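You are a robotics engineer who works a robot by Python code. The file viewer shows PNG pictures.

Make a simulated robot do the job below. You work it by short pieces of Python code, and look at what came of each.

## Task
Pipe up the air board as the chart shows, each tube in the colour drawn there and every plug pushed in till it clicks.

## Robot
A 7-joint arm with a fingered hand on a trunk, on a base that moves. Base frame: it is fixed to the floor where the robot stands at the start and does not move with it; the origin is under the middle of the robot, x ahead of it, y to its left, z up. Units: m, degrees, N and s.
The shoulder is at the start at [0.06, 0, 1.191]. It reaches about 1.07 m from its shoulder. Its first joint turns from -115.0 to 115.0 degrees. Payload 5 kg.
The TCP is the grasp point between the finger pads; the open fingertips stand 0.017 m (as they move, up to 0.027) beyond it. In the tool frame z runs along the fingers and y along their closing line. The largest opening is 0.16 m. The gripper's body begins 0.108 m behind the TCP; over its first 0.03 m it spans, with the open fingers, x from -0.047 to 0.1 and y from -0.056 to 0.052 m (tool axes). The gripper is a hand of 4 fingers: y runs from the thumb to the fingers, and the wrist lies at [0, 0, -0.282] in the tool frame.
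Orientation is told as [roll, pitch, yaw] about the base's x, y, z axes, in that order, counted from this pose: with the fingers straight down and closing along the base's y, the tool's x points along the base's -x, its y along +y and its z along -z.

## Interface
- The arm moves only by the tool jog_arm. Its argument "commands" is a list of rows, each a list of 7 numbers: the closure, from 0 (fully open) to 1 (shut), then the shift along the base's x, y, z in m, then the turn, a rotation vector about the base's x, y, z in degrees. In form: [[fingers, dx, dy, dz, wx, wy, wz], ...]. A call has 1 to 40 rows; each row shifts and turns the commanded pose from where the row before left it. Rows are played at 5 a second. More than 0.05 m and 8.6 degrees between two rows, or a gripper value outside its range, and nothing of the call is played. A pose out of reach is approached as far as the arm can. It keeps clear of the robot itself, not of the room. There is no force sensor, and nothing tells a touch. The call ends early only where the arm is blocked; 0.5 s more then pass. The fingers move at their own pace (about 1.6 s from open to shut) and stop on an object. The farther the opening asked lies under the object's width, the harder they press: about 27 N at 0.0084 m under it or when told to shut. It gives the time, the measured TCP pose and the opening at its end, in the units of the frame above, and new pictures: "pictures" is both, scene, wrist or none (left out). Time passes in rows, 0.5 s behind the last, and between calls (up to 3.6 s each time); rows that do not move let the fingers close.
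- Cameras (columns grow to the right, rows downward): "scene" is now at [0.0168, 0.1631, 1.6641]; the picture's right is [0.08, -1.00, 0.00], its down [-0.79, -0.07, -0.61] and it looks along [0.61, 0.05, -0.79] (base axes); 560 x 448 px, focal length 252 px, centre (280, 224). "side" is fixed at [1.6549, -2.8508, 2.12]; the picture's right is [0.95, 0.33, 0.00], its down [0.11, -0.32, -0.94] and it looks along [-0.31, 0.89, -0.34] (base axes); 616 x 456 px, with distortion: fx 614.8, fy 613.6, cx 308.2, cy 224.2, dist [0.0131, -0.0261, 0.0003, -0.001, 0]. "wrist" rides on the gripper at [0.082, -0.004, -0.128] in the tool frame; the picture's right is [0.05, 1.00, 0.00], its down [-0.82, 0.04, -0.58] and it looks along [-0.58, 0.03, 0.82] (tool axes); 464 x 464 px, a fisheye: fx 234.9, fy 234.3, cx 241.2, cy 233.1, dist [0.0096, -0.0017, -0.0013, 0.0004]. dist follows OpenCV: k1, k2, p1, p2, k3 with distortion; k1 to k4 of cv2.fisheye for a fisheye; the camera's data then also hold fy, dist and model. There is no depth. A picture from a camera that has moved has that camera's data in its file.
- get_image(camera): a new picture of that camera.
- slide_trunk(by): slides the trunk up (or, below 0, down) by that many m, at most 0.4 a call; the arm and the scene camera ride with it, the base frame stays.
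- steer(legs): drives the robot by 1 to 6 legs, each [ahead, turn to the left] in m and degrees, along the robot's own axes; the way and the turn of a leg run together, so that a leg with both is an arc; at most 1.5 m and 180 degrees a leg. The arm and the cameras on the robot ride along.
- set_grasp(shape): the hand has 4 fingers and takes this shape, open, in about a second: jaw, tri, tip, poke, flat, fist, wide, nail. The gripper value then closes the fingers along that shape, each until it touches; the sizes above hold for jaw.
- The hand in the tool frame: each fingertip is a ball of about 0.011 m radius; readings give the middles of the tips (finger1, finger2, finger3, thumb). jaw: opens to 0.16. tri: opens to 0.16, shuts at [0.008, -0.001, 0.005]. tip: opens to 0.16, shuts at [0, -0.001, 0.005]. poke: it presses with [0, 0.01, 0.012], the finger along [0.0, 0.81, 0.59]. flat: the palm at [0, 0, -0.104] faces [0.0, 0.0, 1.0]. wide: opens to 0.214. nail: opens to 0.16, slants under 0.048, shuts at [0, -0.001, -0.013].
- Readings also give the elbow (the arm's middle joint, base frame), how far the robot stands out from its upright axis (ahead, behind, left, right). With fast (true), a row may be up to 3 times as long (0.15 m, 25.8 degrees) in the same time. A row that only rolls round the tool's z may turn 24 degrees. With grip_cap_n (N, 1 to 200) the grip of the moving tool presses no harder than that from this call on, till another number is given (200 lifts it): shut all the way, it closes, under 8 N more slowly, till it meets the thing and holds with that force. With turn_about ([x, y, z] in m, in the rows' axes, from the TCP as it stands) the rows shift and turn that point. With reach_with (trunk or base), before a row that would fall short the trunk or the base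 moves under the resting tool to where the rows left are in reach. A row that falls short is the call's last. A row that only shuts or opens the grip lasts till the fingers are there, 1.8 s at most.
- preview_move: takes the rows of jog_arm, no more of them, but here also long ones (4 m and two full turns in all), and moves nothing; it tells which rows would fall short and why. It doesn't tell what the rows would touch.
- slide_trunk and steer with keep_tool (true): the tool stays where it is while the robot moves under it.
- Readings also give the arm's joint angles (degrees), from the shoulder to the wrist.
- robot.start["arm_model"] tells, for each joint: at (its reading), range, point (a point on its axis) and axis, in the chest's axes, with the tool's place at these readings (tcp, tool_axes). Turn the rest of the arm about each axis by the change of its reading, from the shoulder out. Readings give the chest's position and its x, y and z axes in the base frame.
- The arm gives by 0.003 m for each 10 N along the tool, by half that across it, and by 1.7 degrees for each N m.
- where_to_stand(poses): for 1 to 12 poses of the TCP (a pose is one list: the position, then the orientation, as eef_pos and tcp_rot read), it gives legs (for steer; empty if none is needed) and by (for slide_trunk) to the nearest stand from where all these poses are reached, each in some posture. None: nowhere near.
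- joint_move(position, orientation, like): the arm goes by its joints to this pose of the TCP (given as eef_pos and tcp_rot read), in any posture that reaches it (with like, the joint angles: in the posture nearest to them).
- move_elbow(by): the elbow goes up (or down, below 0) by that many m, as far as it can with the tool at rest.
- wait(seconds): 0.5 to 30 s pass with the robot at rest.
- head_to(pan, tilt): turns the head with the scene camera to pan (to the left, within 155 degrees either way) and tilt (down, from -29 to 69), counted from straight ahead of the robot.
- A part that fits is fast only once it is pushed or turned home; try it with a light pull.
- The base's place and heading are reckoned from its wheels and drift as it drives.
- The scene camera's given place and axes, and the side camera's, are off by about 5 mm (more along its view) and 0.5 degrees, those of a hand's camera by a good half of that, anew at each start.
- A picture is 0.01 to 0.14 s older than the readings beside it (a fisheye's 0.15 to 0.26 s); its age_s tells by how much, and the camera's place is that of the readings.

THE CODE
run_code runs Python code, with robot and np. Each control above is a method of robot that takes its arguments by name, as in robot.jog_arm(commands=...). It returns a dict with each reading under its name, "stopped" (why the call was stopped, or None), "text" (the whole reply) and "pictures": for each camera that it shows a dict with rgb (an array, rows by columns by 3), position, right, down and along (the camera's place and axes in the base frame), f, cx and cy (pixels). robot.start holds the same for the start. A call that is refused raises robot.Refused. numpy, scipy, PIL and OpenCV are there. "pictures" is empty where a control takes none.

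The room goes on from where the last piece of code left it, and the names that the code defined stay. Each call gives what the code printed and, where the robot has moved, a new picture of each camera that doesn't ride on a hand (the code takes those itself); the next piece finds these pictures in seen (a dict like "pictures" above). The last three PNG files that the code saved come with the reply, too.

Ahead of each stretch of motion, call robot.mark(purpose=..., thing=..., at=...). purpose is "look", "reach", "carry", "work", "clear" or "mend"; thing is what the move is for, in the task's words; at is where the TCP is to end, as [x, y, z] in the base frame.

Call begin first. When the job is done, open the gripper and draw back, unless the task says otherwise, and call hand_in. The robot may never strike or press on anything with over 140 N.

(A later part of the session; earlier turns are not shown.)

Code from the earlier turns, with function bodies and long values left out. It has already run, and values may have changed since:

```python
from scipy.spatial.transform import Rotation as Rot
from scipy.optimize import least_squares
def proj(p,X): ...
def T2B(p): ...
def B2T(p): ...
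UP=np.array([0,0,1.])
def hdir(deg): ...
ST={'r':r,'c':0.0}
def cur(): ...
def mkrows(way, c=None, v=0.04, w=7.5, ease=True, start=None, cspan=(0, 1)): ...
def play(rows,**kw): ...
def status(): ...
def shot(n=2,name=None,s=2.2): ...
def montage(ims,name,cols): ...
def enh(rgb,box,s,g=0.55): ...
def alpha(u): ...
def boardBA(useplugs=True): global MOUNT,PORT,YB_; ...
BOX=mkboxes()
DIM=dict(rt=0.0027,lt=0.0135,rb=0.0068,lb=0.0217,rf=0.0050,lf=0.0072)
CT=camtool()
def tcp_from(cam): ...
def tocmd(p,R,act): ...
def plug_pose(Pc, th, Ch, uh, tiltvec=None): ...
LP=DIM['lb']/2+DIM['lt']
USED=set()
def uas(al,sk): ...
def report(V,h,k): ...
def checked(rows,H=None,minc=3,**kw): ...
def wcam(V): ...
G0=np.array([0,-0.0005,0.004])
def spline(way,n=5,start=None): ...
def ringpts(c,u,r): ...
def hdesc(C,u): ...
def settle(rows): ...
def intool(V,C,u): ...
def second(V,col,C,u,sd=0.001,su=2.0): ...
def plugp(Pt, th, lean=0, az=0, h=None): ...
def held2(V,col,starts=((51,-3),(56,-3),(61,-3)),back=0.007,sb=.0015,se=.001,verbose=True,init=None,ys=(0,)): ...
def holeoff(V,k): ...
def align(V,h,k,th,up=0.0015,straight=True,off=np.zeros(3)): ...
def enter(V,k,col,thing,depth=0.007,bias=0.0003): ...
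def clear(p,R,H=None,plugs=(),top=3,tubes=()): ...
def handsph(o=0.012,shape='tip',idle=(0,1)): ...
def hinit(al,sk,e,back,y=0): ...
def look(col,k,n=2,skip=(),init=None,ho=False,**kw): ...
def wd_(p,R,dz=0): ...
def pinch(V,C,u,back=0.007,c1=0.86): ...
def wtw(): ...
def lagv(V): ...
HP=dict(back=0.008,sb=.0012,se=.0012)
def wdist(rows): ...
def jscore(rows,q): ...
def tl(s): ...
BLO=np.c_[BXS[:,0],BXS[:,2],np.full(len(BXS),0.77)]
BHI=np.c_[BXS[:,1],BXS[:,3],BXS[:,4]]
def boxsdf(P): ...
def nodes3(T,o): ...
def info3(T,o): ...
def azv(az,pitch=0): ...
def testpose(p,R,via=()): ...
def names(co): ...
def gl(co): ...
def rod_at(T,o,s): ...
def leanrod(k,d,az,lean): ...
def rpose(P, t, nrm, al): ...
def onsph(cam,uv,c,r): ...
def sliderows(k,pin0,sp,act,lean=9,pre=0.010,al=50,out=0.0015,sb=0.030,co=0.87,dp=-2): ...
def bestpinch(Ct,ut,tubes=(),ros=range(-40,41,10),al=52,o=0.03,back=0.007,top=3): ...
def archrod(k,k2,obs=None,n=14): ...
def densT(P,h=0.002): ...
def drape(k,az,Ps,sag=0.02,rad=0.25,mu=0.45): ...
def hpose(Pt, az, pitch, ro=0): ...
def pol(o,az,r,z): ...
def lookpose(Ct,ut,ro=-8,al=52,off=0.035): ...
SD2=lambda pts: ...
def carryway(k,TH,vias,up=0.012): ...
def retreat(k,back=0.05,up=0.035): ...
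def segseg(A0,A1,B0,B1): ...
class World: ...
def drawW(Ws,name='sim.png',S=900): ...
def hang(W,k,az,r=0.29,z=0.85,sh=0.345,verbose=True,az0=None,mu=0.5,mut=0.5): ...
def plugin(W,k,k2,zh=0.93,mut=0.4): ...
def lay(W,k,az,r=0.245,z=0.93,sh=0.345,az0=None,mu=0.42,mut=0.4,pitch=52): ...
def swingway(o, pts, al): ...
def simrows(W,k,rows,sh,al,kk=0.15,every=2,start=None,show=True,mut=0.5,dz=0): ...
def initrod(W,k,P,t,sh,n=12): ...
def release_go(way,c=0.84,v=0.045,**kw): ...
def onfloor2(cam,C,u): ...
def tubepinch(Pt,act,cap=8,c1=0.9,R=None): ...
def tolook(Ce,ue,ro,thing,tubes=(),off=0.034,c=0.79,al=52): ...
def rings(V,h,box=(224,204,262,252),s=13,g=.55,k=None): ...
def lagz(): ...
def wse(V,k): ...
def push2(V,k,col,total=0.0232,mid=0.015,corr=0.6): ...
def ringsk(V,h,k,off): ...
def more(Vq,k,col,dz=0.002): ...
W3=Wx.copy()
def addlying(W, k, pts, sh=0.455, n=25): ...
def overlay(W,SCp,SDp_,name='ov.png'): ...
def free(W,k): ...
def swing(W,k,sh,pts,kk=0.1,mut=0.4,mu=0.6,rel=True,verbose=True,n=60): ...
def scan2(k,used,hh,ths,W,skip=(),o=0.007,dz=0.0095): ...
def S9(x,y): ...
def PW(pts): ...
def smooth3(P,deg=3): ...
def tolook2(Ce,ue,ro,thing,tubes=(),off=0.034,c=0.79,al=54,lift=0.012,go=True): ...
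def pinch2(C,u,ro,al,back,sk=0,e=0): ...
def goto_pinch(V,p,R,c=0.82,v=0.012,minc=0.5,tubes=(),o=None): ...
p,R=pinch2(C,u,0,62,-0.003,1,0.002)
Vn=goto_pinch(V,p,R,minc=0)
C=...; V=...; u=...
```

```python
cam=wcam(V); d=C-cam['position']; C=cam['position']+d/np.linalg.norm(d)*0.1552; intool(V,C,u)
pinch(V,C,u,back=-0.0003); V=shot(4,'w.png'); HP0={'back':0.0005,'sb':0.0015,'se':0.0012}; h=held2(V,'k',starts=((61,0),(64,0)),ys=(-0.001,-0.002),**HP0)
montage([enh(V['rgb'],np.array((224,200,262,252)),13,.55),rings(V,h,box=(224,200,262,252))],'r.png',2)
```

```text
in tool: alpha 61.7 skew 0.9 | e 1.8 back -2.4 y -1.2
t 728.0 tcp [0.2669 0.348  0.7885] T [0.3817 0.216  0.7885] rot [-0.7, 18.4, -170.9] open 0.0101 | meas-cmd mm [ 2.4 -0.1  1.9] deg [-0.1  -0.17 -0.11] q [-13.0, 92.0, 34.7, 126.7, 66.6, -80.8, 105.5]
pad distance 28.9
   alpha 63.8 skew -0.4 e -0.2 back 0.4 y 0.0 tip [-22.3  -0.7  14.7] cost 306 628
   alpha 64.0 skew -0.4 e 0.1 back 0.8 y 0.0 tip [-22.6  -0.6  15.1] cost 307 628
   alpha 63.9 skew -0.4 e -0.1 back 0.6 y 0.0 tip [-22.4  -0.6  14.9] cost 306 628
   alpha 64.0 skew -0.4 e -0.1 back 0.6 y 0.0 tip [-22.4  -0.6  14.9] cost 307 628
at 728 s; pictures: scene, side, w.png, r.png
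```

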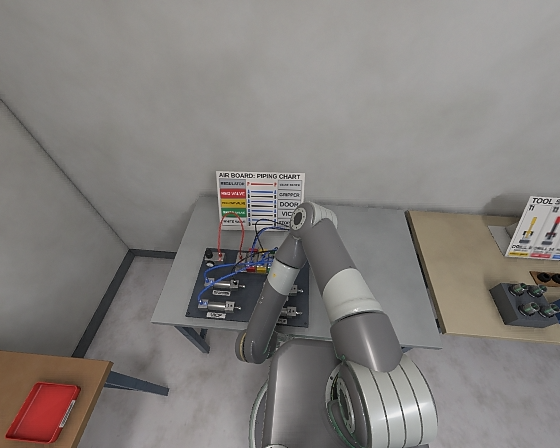

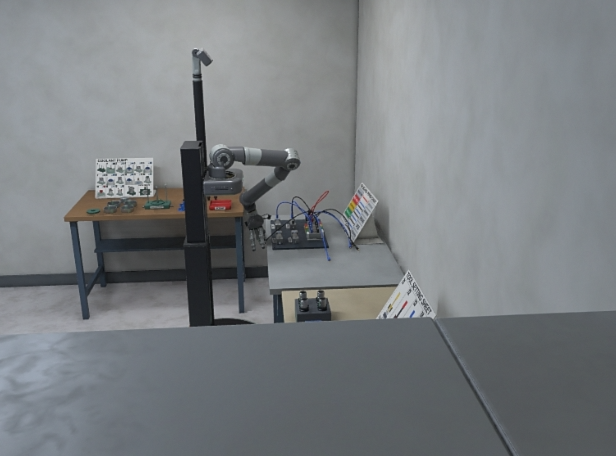

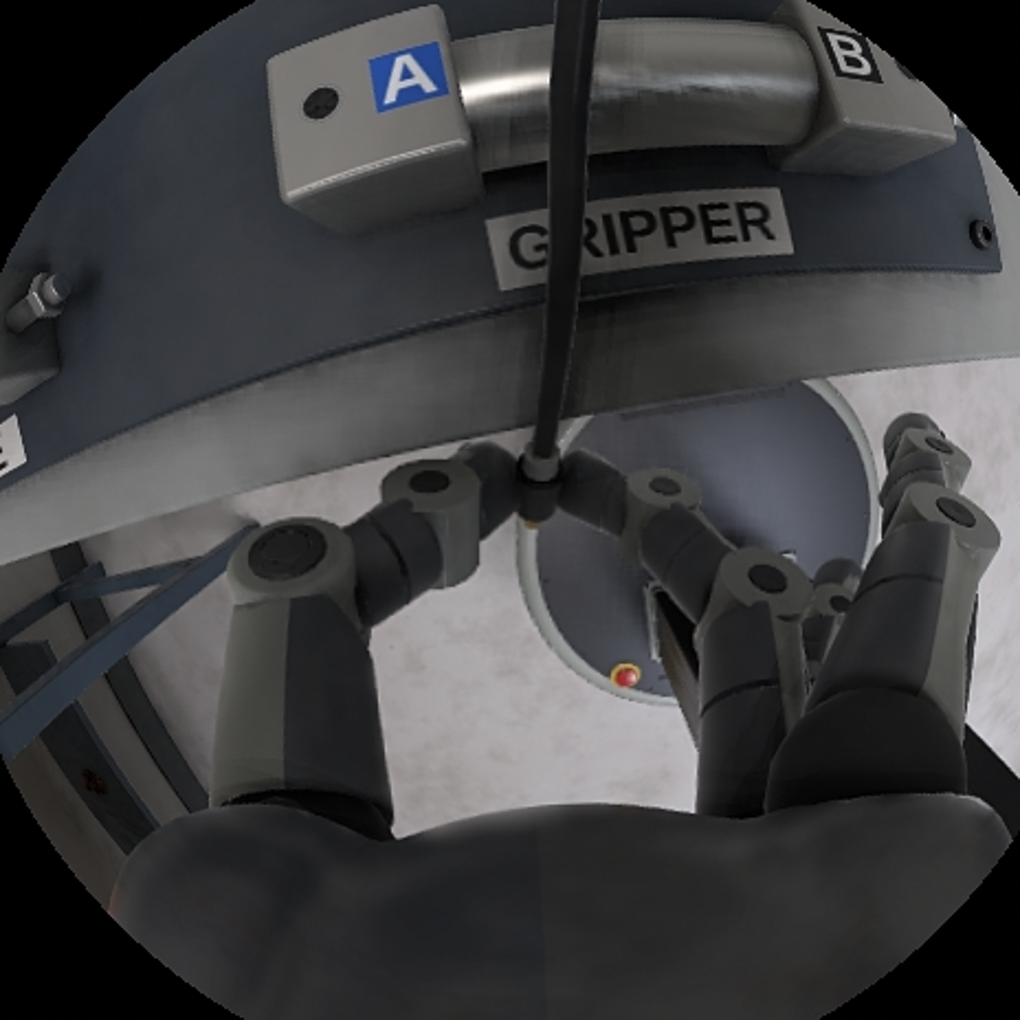

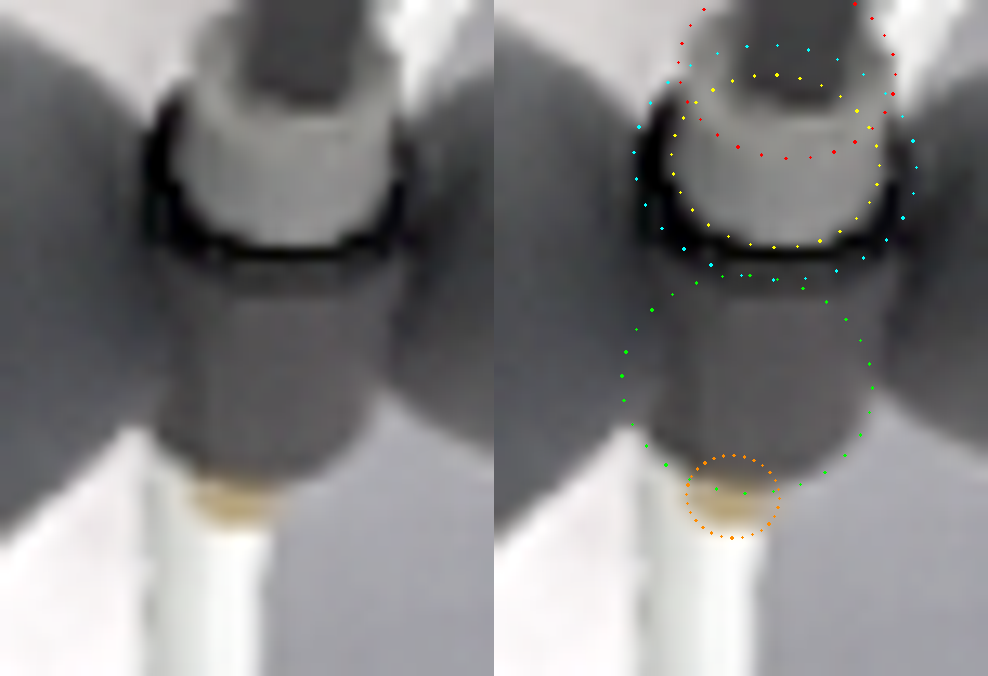

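```python
k='viB'; col='k'; thing='black tube from green valve B, to vice B'; TH=-32
hh=hinit(64.5,-0.4,0,0.5,0.5); print(hdesc(*hh)); print(np.round(V['tips']*1e3,1))
p,R=ST['cmd']; print(np.round(B2T(p+R@hh[0]),3),np.round(B2T(R@hh[1]),2),np.round(B2T(R[:,2]),2))
way=[(p+T2B(np.array([-0.014,0.002,0.012])),R)]+[plugp(np.array(v[:3]),v[3],v[4],v[5],h=hh) for v in [(0.372,0.24,0.85,-18,36,-10),(0.405,0.295,0.905,-26,20,-20),(0.455,0.35,0.915,-31,6,-30)]]+[plug_pose(PORT[k]+UP*(LP+0.024),TH,*hh),plug_pose(PORT[k]+UP*(LP+0.012),TH,*hh)]
rows=settle(mkrows(spline(way),v=0.032,w=6.5)); pe=way[-1][0]
print(jscore(rows,ST['r']['joint angles']),wdist(rows)); ok=checked(rows,H=handsph(0.008),plugs=USED,tubes=W3.tubes()); print(ok)
p_,R_=ST['cmd']
for row in rows[:6]:
    p_=p_+row[1:4]; R_=Rot.from_rotvec(np.radians(row[4:7])).as_matrix()@R_; print(np.round(B2T(p_),3),clear(p_,R_,handsph(0.008),plugs=USED,top=1))
```

```text
alpha 64.5 skew -0.4 e -0.0 back 0.5 y 0.5 tip [-22.4  -0.2  14.7]
[[ 30.9 112.3  -4.9]
 [  0.5  13.    6.6]
 [-30.1 110.8  -3.9]
 [ -0.2 -15.6   2.3]]
[0.38  0.217 0.782] [-0.7   0.19 -0.69] [ 0.31 -0.06 -0.95]
q6 83 err 0.000 q1max -14 q5max 128 elz 1.33-1.41 (0.406, 1, 0.64)
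rows 12 clear ((15.0, 'table', 'f10'), 0) every row is in reach
True
[0.368 0.219 0.796] [(15.0, 'table', 'f10')]
[0.36  0.226 0.823] [(24.4, 'table', 'thn')]
[0.367 0.237 0.846] [(32.7, 'table', 'thn')]
[0.377 0.25  0.868] [(47.7, 'table', 'thn')]
[0.386 0.268 0.888] [(62.2, 'grAh', 'thn')]
[0.398 0.288 0.903] [(69.5, 'grAh', 'f2n')]
at 728 s; pictures: scene, side
```

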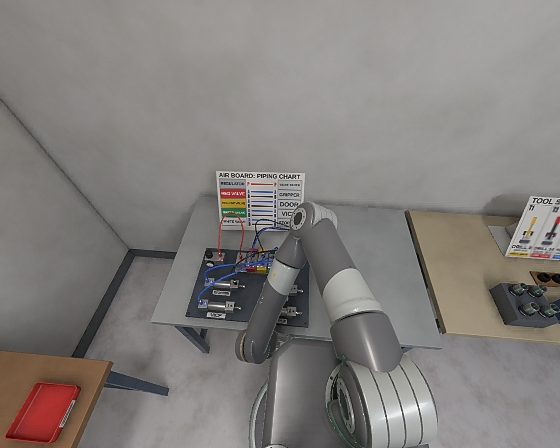

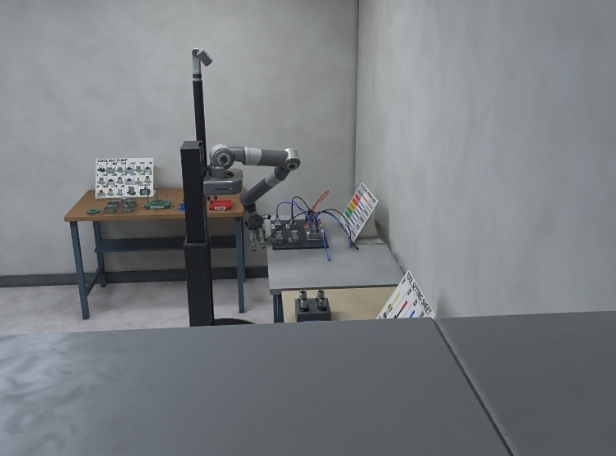

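```python
robot.mark(purpose='carry',thing=thing,at=[float(x) for x in pe]); play(rows); status()
HPs=dict(HP); HP.update(HP0); BX=(224,200,262,254)
V,h=look(col,k,init=hh,n=4); ho=holeoff(V,k); wse(V,k); montage([enh(V['rgb'],np.array(BX),13,.55),rings(V,h,box=BX,k=k)],'r.png',2)
```

```text
t 730.8 tcp [0.2926 0.5252 0.8858] T [0.4746 0.3691 0.8858] rot [0.6, 64.5, 171.8] open 0.01 | meas-cmd mm [ 2.3  0.4 -0.2] deg [ 0.14 -0.02  0.07] q [-56.5, 91.0, 30.8, 81.4, 126.4, -116.7, 120.2]
loc {'doA': [-0.0, 0.0], 'doB': [0.2, -0.1], 'grA': [-0.1, 0.1], 'grB': [0.0, -0.0]} dv [-1.68 -0.35 -0.51  0.07 -0.16 -0.15]
   alpha 66.6 skew 1.3 e 0.1 back 0.6 y 0.6 tip [-22.8   0.7  14. ] cost 361 634
tip-hole (a,b,z) mm [ 0.3  0.4 11.9] lean (a,b) deg [-2.6 -0.3]
tcp(vis)-cmd mm [ 1.4  0.6 -0.1]
hole shift px [-0.8   0.01] mm [0.3 0.6 0. ] gain 123
tip w -0.0 s -0.5 z 11.9 | lean w 2.1 s 1.6 | vis-cmd w -0.8 s -1.3 z -0.1 | enc-cmd w -2.2 s -0.7 z -0.2
at 731 s; pictures: scene, side, w.png, fit.png, r.png
```

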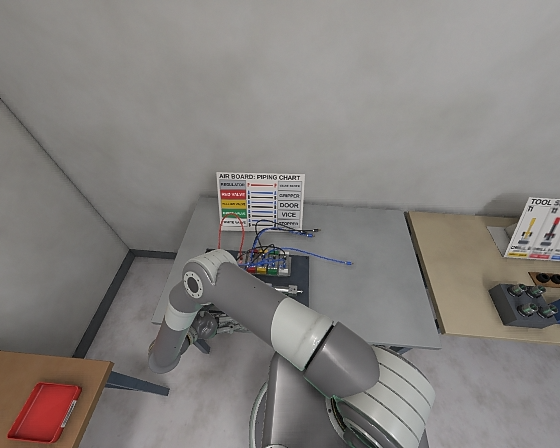

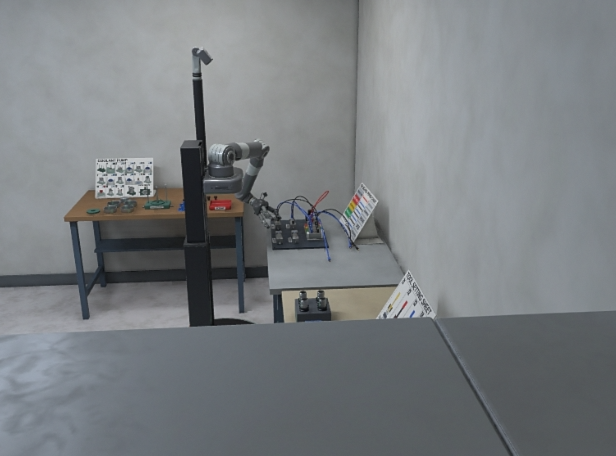

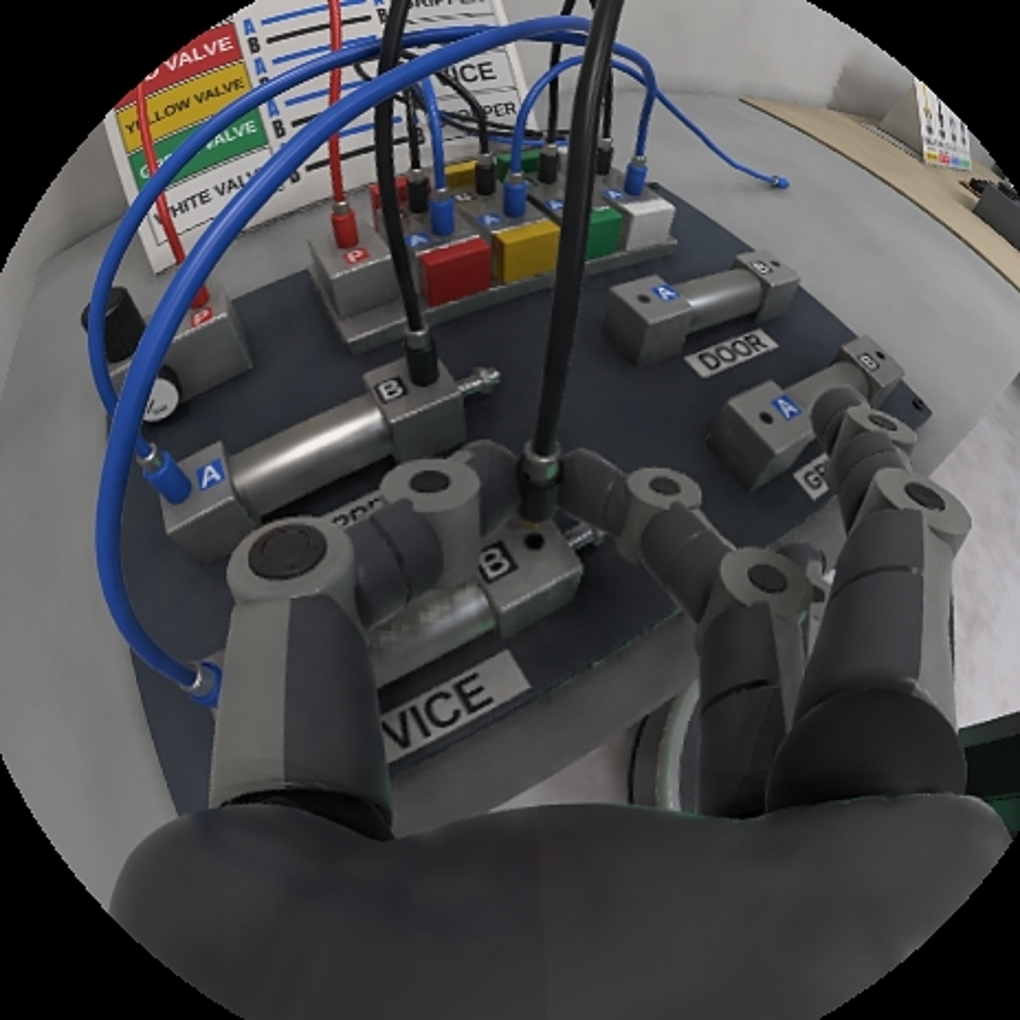

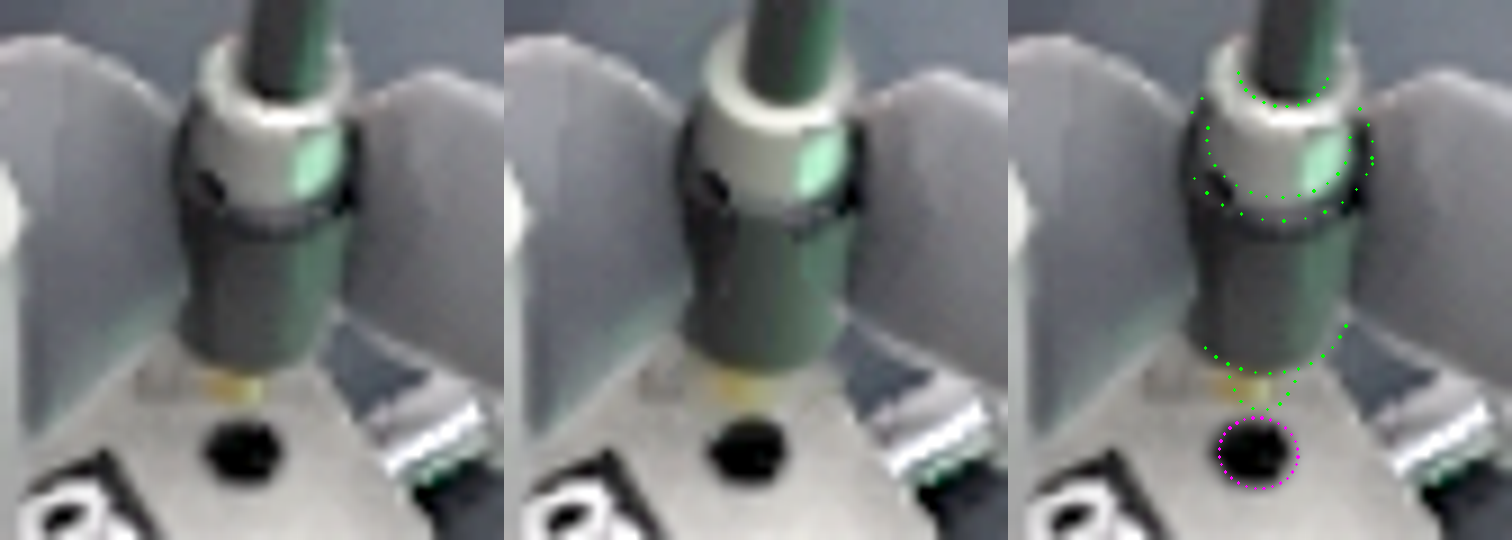

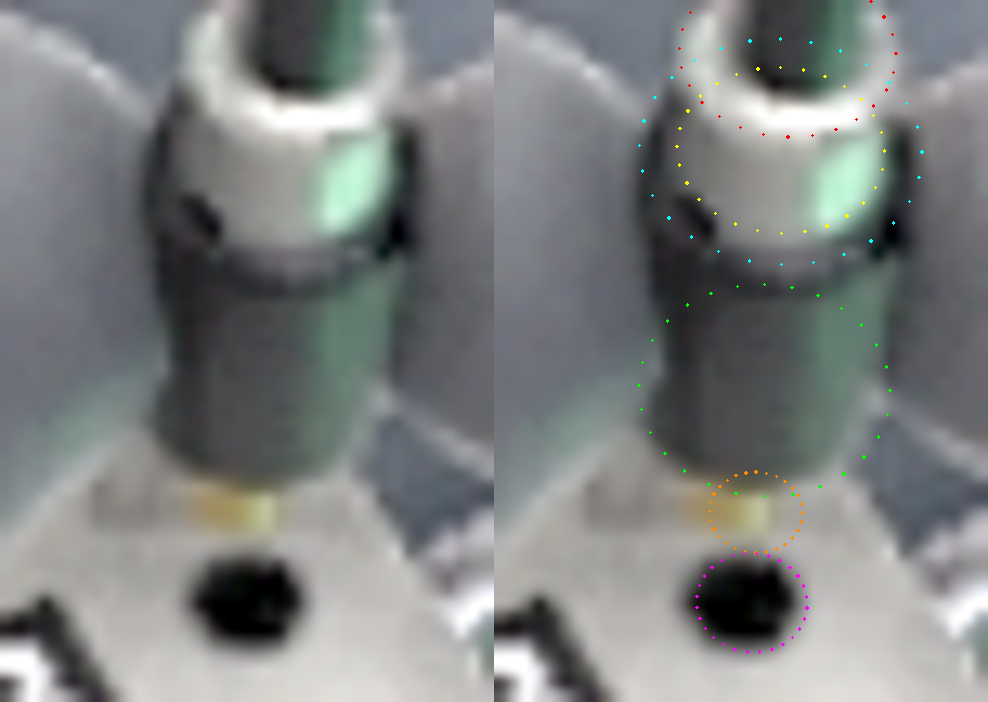

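```python
def manfit(h,fx,fy,px,py,back,box,s=13,rp=None):
    # ferrule top: centre x, lowest y; pin tip: centre x, lowest y (pixels of the enlarged crop)
    box=np.array(box)
    def mk(x):
        u=uas(x[0],x[1]); return G0+u*back+np.array([u[2],0,-u[0]])*x[2]*1e-3+[0,x[3]*1e-3,0],u
    def rs(x):
        C,u=mk(x); A=(proj(CT,ringpts(C-u*(DIM['lb']/2+DIM['lf']),u,DIM['rf']))-box[:2]+.5)*s; B=(proj(CT,ringpts(C+u*(rp or LP),u,DIM['rb'] if rp else DIM['rt']))-box[:2]+.5)*s
        return [A[:,0].mean()-fx,A[:,1].max()-fy,B[:,0].mean()-px,B[:,1].max()-py]
    hm=mk(least_squares(rs,[alpha(h[1]),0,0,0]).x); print('manual',hdesc(*hm)); return hm
h=manfit(h,292,136,242,538,0.0005,BX); V['tip'],_=report(V,h,k); V['h']=h; wse(V,k); Vh=V
print(clear(*plug_pose(PORT[k]+UP*(LP-0.009),TH,*h),handsph(0.007),plugs=USED,top=4))
align(V,h,k,TH,up=0.003,off=ho+hdir(203+TH)*0.0005)
V,h2=look(col,k,init=h,ho=True,n=4); V['tip'],_=report(V,h,k); V['h']=h; wse(V,k)
def ringsk(V,h,k,off,box=BX): 
    P0=PORT[k].copy(); PORT[k]=P0+off
    try: return rings(V,h,k=k,box=box)
    finally: PORT[k]=P0
montage([enh(V['rgb'],np.array(BX),13,.55),ringsk(V,h,k,ho)],'r.png',2)
```

```text
manual alpha 65.4 skew -0.1 e 0.5 back 0.5 y 0.1 tip [-22.4  -0.5  14.8]
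tip-hole (a,b,z) mm [ 1.7  0.9 11.9] lean (a,b) deg [-0.9  0.4]
tip w -0.9 s -1.7 z 11.9 | lean w 1.0 s 0.1 | vis-cmd w -0.8 s -1.3 z -0.1 | enc-cmd w -2.2 s -0.7 z -0.2
[(2.1, 'viBh', 'th0'), (6.1, 'vibar', 'th0'), (14.7, 'virod', 'f2n'), (18.8, 'plate', 'f30')]
t 731.6 tcp [0.2908 0.5234 0.8781] T [0.4722 0.3682 0.8781] rot [0.3, 65.5, 171.3] open 0.01 | meas-cmd mm [ 2.5 -0.7  1.1] deg [ 0.14 -0.05 -0.08] q [-57.7, 92.5, 30.0, 79.3, 126.9, -117.0, 120.4]
loc {'doA': [-0.1, 0.0], 'doB': [0.2, -0.1], 'grA': [-0.0, 0.2], 'grB': [-0.1, -0.1]} dv [-1.65  0.75 -1.2   0.08 -0.01 -0.04]
   alpha 66.3 skew -0.4 e 0.1 back 0.6 y 0.1 tip [-22.8  -0.5  14.2] cost 342 647
tip-hole (a,b,z) mm [-0.6  1.   3.6] lean (a,b) deg [-0.5  0.6]
hole shift px [-0.13  0.01] mm [0.  0.1 0. ] gain 2
tcp(vis)-cmd mm [1.5 0.4 0.6]
tip-hole (a,b,z) mm [0.  0.6 3.7] lean (a,b) deg [ 0.1 -0.1]
tip w 0.3 s -0.5 z 3.7 | lean w -0.1 s 0.0 | vis-cmd w -1.1 s -1.1 z 0.6 | enc-cmd w -2.6 s 0.3 z 1.1
at 732 s; pictures: scene, side, w.png, fit.png, r.png
```

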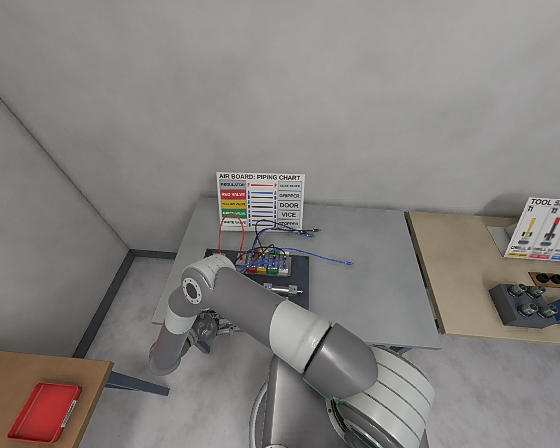

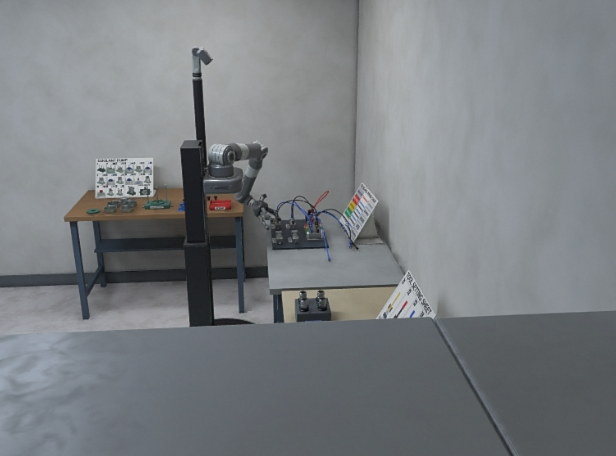

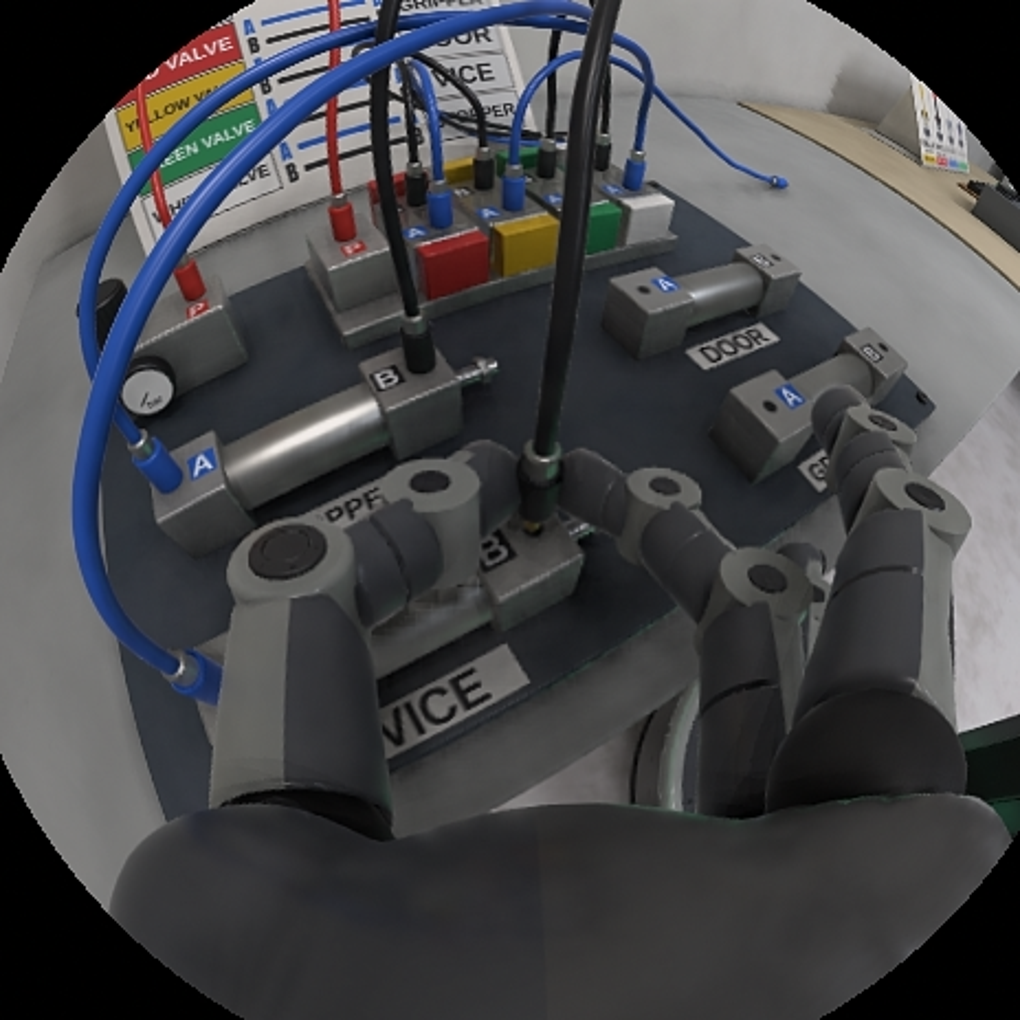

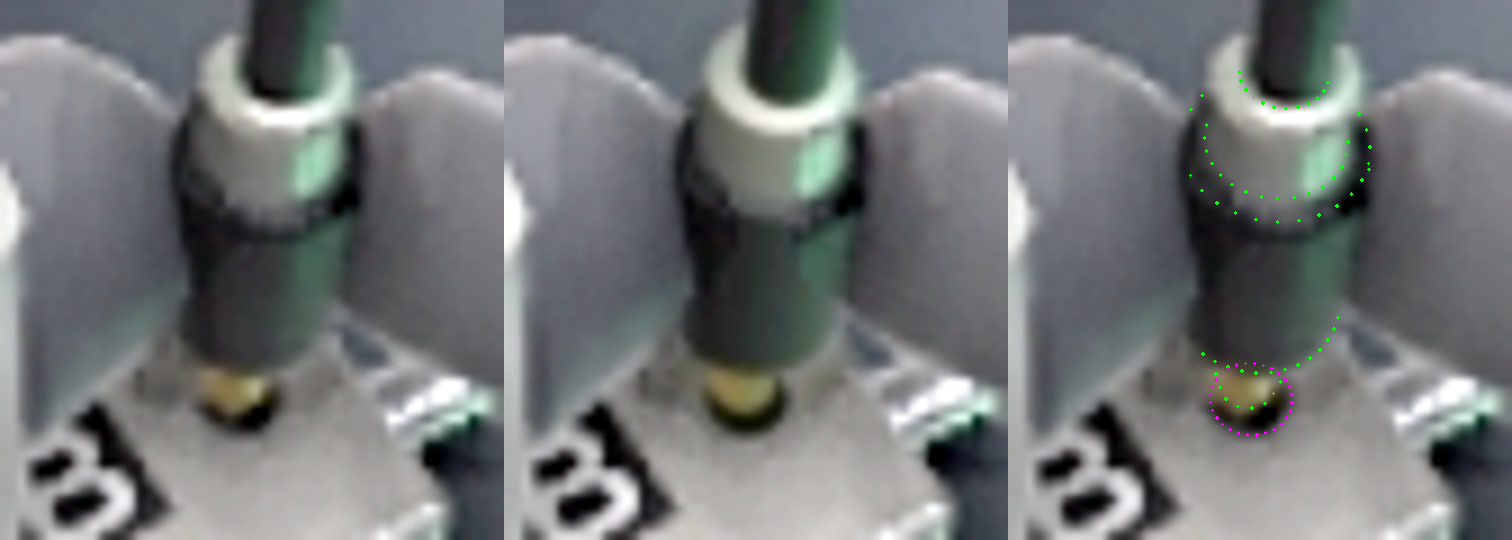

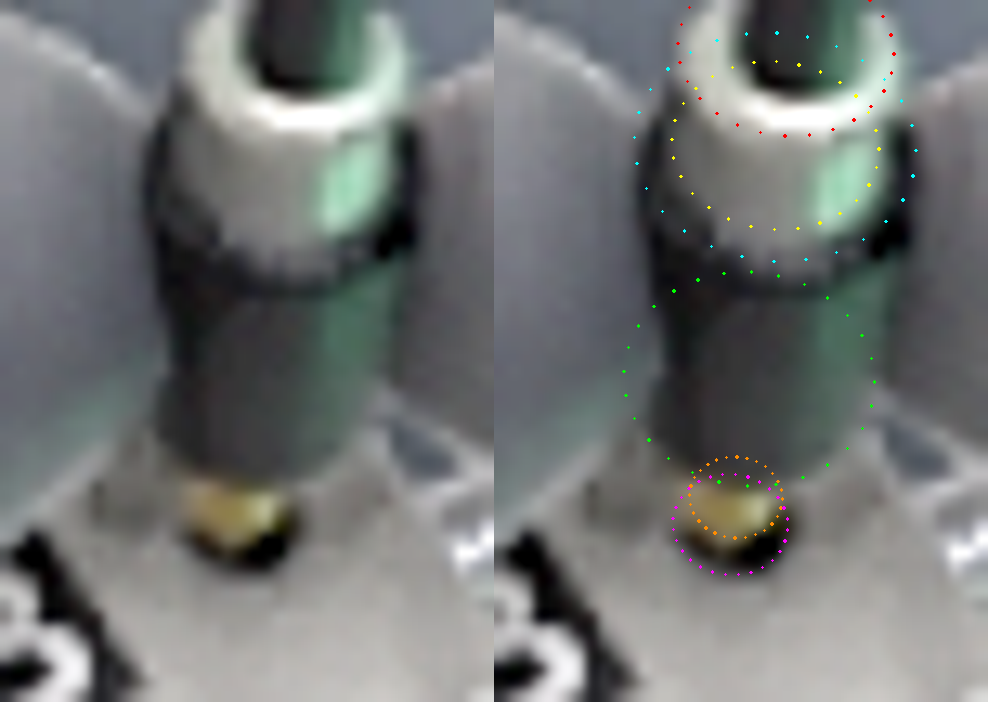

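```python
V['off']=(V['off']+ho)/2; h=(h[0],uas(65.7,-0.2)); V['tip'],_=report(V,h,k); V['h']=h; ST['l0']=cur()[0][2]-ST['cmd'][0][2]
V1,h=enter(V,k,col,thing,depth=0.0092,bias=0.0007); print('lag vis %.1f enc %.1f'%(lagv(V1)*1e3,lagz()),wtw()); wse(V1,k); print(clear(*tcp_from(V1['cam']),handsph(0.007),plugs=USED,top=2))
montage([enh(V1['rgb'],np.array(BX),13,.55),ringsk(V1,h,k,ho)],'r.png',2)
```

```text
tip-hole (a,b,z) mm [-0.1  0.7  3.7] lean (a,b) deg [-0.1  0.2]
t 733.6 tcp [0.2903 0.5258 0.8712] T [0.4727 0.3706 0.8712] rot [-0.1, 65.8, 171.2] open 0.0101 | meas-cmd mm [2.4 1.8 7.1] deg [ 0.26 -0.37  0.18] q [-58.4, 93.7, 29.6, 77.5, 126.5, -116.8, 119.9]
loc {'doA': [-0.1, 0.0], 'doB': [0.2, 0.0], 'grA': [-0.0, 0.1], 'grB': [-0.0, -0.1]} dv [-1.52  0.49 -1.05  0.12 -0.05 -0.04]
   alpha 68.3 skew 2.1 e 0.7 back 0.7 y 0.9 tip [-23.    1.3  13.9] cost 412 648
tip-hole (a,b,z) mm [-1.3  0.3 -3.9] lean (a,b) deg [-3.2 -0.5]
tcp(vis)-cmd mm [2.3 1.1 6.1]
lag vis 5.4 enc 6.0 [-0.31  0.33  0.18]
tip w 1.2 s 0.4 z -3.9 | lean w 2.4 s 2.1 | vis-cmd w -1.3 s -2.1 z 6.1 | enc-cmd w -2.1 s -2.2 z 7.1
[(7.4, 'viBh', 'th0'), (11.4, 'vibar', 'th0')]
at 734 s; pictures: scene, side, w.png, fit.png, r.png
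```

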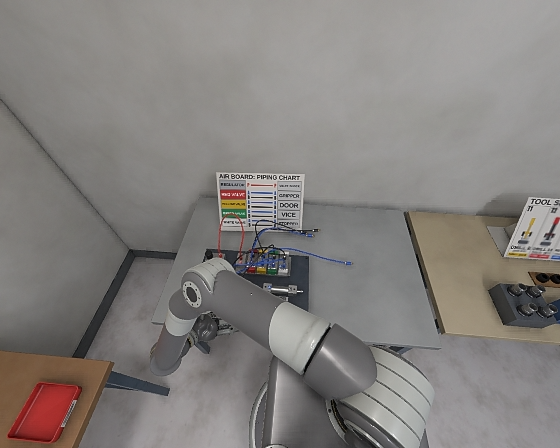

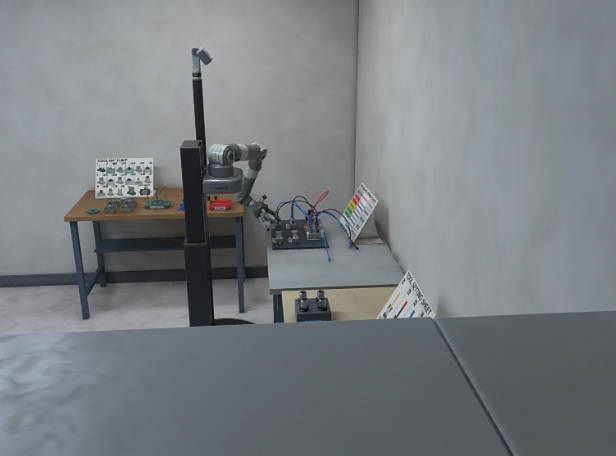

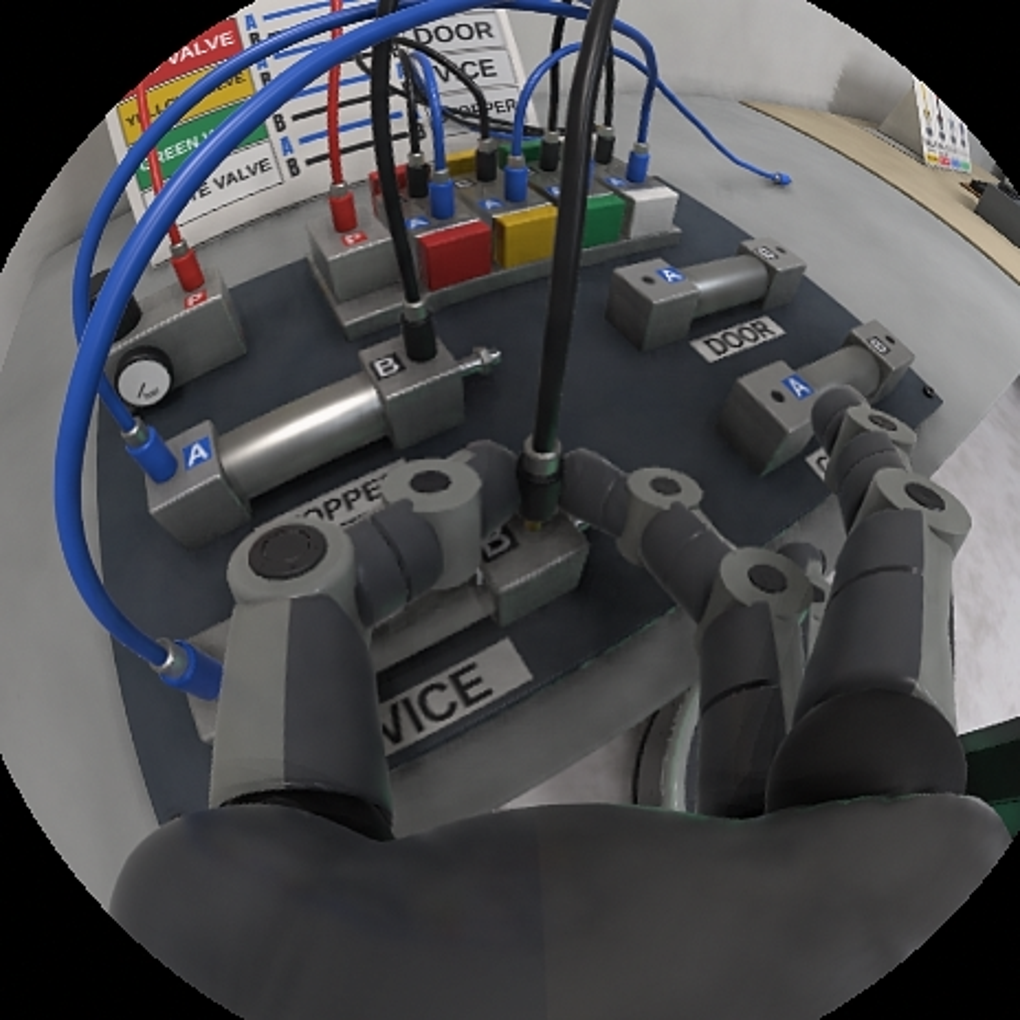

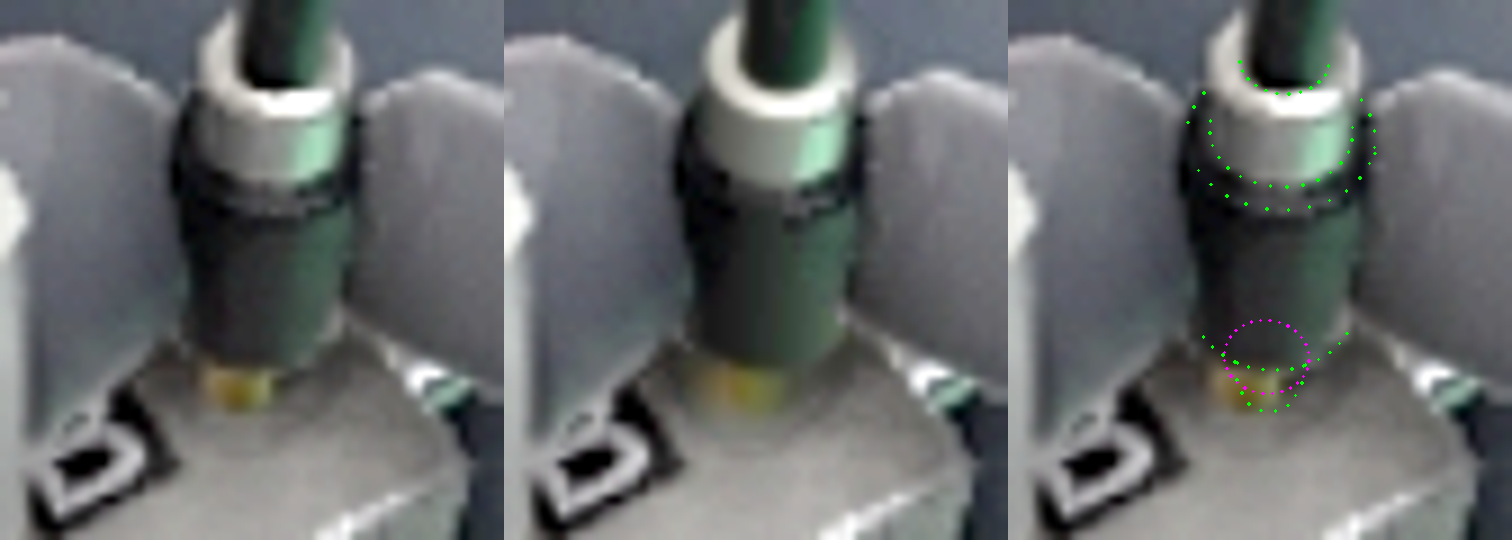

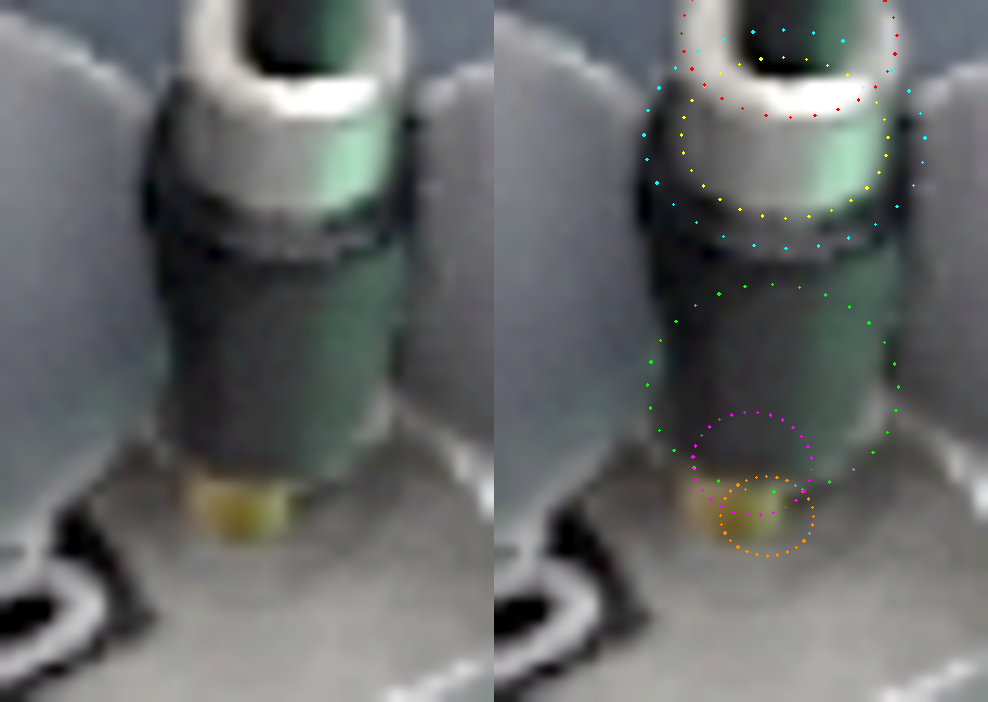

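```python
p_,R_=tcp_from(V1['cam'])
for bk in (-0.002,-0.003,-0.004):
    hm=manfit(h,295,118,240,541,bk,BX); V1['tip']=p_+R_@(hm[0]+hm[1]*LP)-ho; V1['h']=hm; wse(V1,k)
```

```text
manual alpha 66.4 skew -0.4 e -0.7 back -2.0 y -0.1 tip [-20.7  -0.7  12.3]
tip w 1.7 s -1.0 z -1.2 | lean w 0.5 s -0.4 | vis-cmd w -1.3 s -2.1 z 6.1 | enc-cmd w -2.1 s -2.2 z 7.1
manual alpha 66.1 skew -0.4 e -1.3 back -3.0 y -0.1 tip [-20.1  -0.8  11.4]
tip w 2.3 s -1.0 z -0.2 | lean w 0.3 s -0.3 | vis-cmd w -1.3 s -2.1 z 6.1 | enc-cmd w -2.1 s -2.2 z 7.1
manual alpha 65.9 skew -0.3 e -2.0 back -4.0 y -0.2 tip [-19.4  -0.8  10.5]
tip w 2.8 s -1.0 z 0.8 | lean w 0.0 s -0.3 | vis-cmd w -1.3 s -2.1 z 6.1 | enc-cmd w -2.1 s -2.2 z 7.1
at 734 s; pictures: none, as the robot has not moved
```

```python
h=manfit(h,295,118,240,541,-0.0032,BX); HP.update(back=-0.0032,sb=0.0004,se=0.003)
w_=-R_[:,2]*[1,1,0]; w_/=np.linalg.norm(w_); s_=np.cross(UP,w_); dl=-w_*0.0021+s_*0.0004
robot.mark(purpose='mend',thing=thing,at=[float(x) for x in p_+dl-UP*0.007])
play([[1,0,0,0.0075,0,0,0],[1]+list(map(float,dl))+[0,0,0]]); status()
V,h2=look(col,k,init=h,ho=True,n=4); V['tip'],_=report(V,h,k); V['h']=h; wse(V,k); print('ho w %.1f s %.1f'%(ho@w_*1e3,ho@s_*1e3))
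montage([enh(V['rgb'],np.array(BX),13,.55),ringsk(V,h,k,ho)],'r.png',2)
```

```text
manual alpha 66.1 skew -0.4 e -1.5 back -3.2 y -0.1 tip [-19.9  -0.8  11.3]
t 734.3 tcp [0.292  0.5228 0.8728] T [0.4731 0.3671 0.8728] rot [0.3, 65.5, 171.4] open 0.0101 | meas-cmd mm [ 2.1 -0.5  1.2] deg [ 0.14 -0.05  0.02] q [-58.1, 93.0, 29.5, 78.7, 126.5, -116.2, 119.9]
loc {'doA': [-0.1, 0.0], 'doB': [0.1, -0.0], 'grA': [0.0, 0.2], 'grB': [-0.0, -0.2]} dv [-1.44 -0.17 -0.17  0.01 -0.12  0.04]
   alpha 65.8 skew 1.7 e -2.5 back -3.2 y 0.8 tip [-20.3   1.   10.4] cost 298 668
tip-hole (a,b,z) mm [-2.7 -0.3  0.9] lean (a,b) deg [-1.2 -1.5]
hole shift px [ 0.09 -0.07] mm [ 0.  -0.1  0. ] gain 0
tcp(vis)-cmd mm [ 1.   0.5 -0.4]
tip-hole (a,b,z) mm [-1.   0.6  1. ] lean (a,b) deg [-0.3  0.4]
tip w 1.2 s -0.0 z 1.0 | lean w 0.5 s -0.2 | vis-cmd w -0.6 s -1.0 z -0.4 | enc-cmd w -2.1 s 0.1 z 1.2
ho w 0.0 s -0.6
at 735 s; pictures: scene, side, w.png, fit.png, r.png
```

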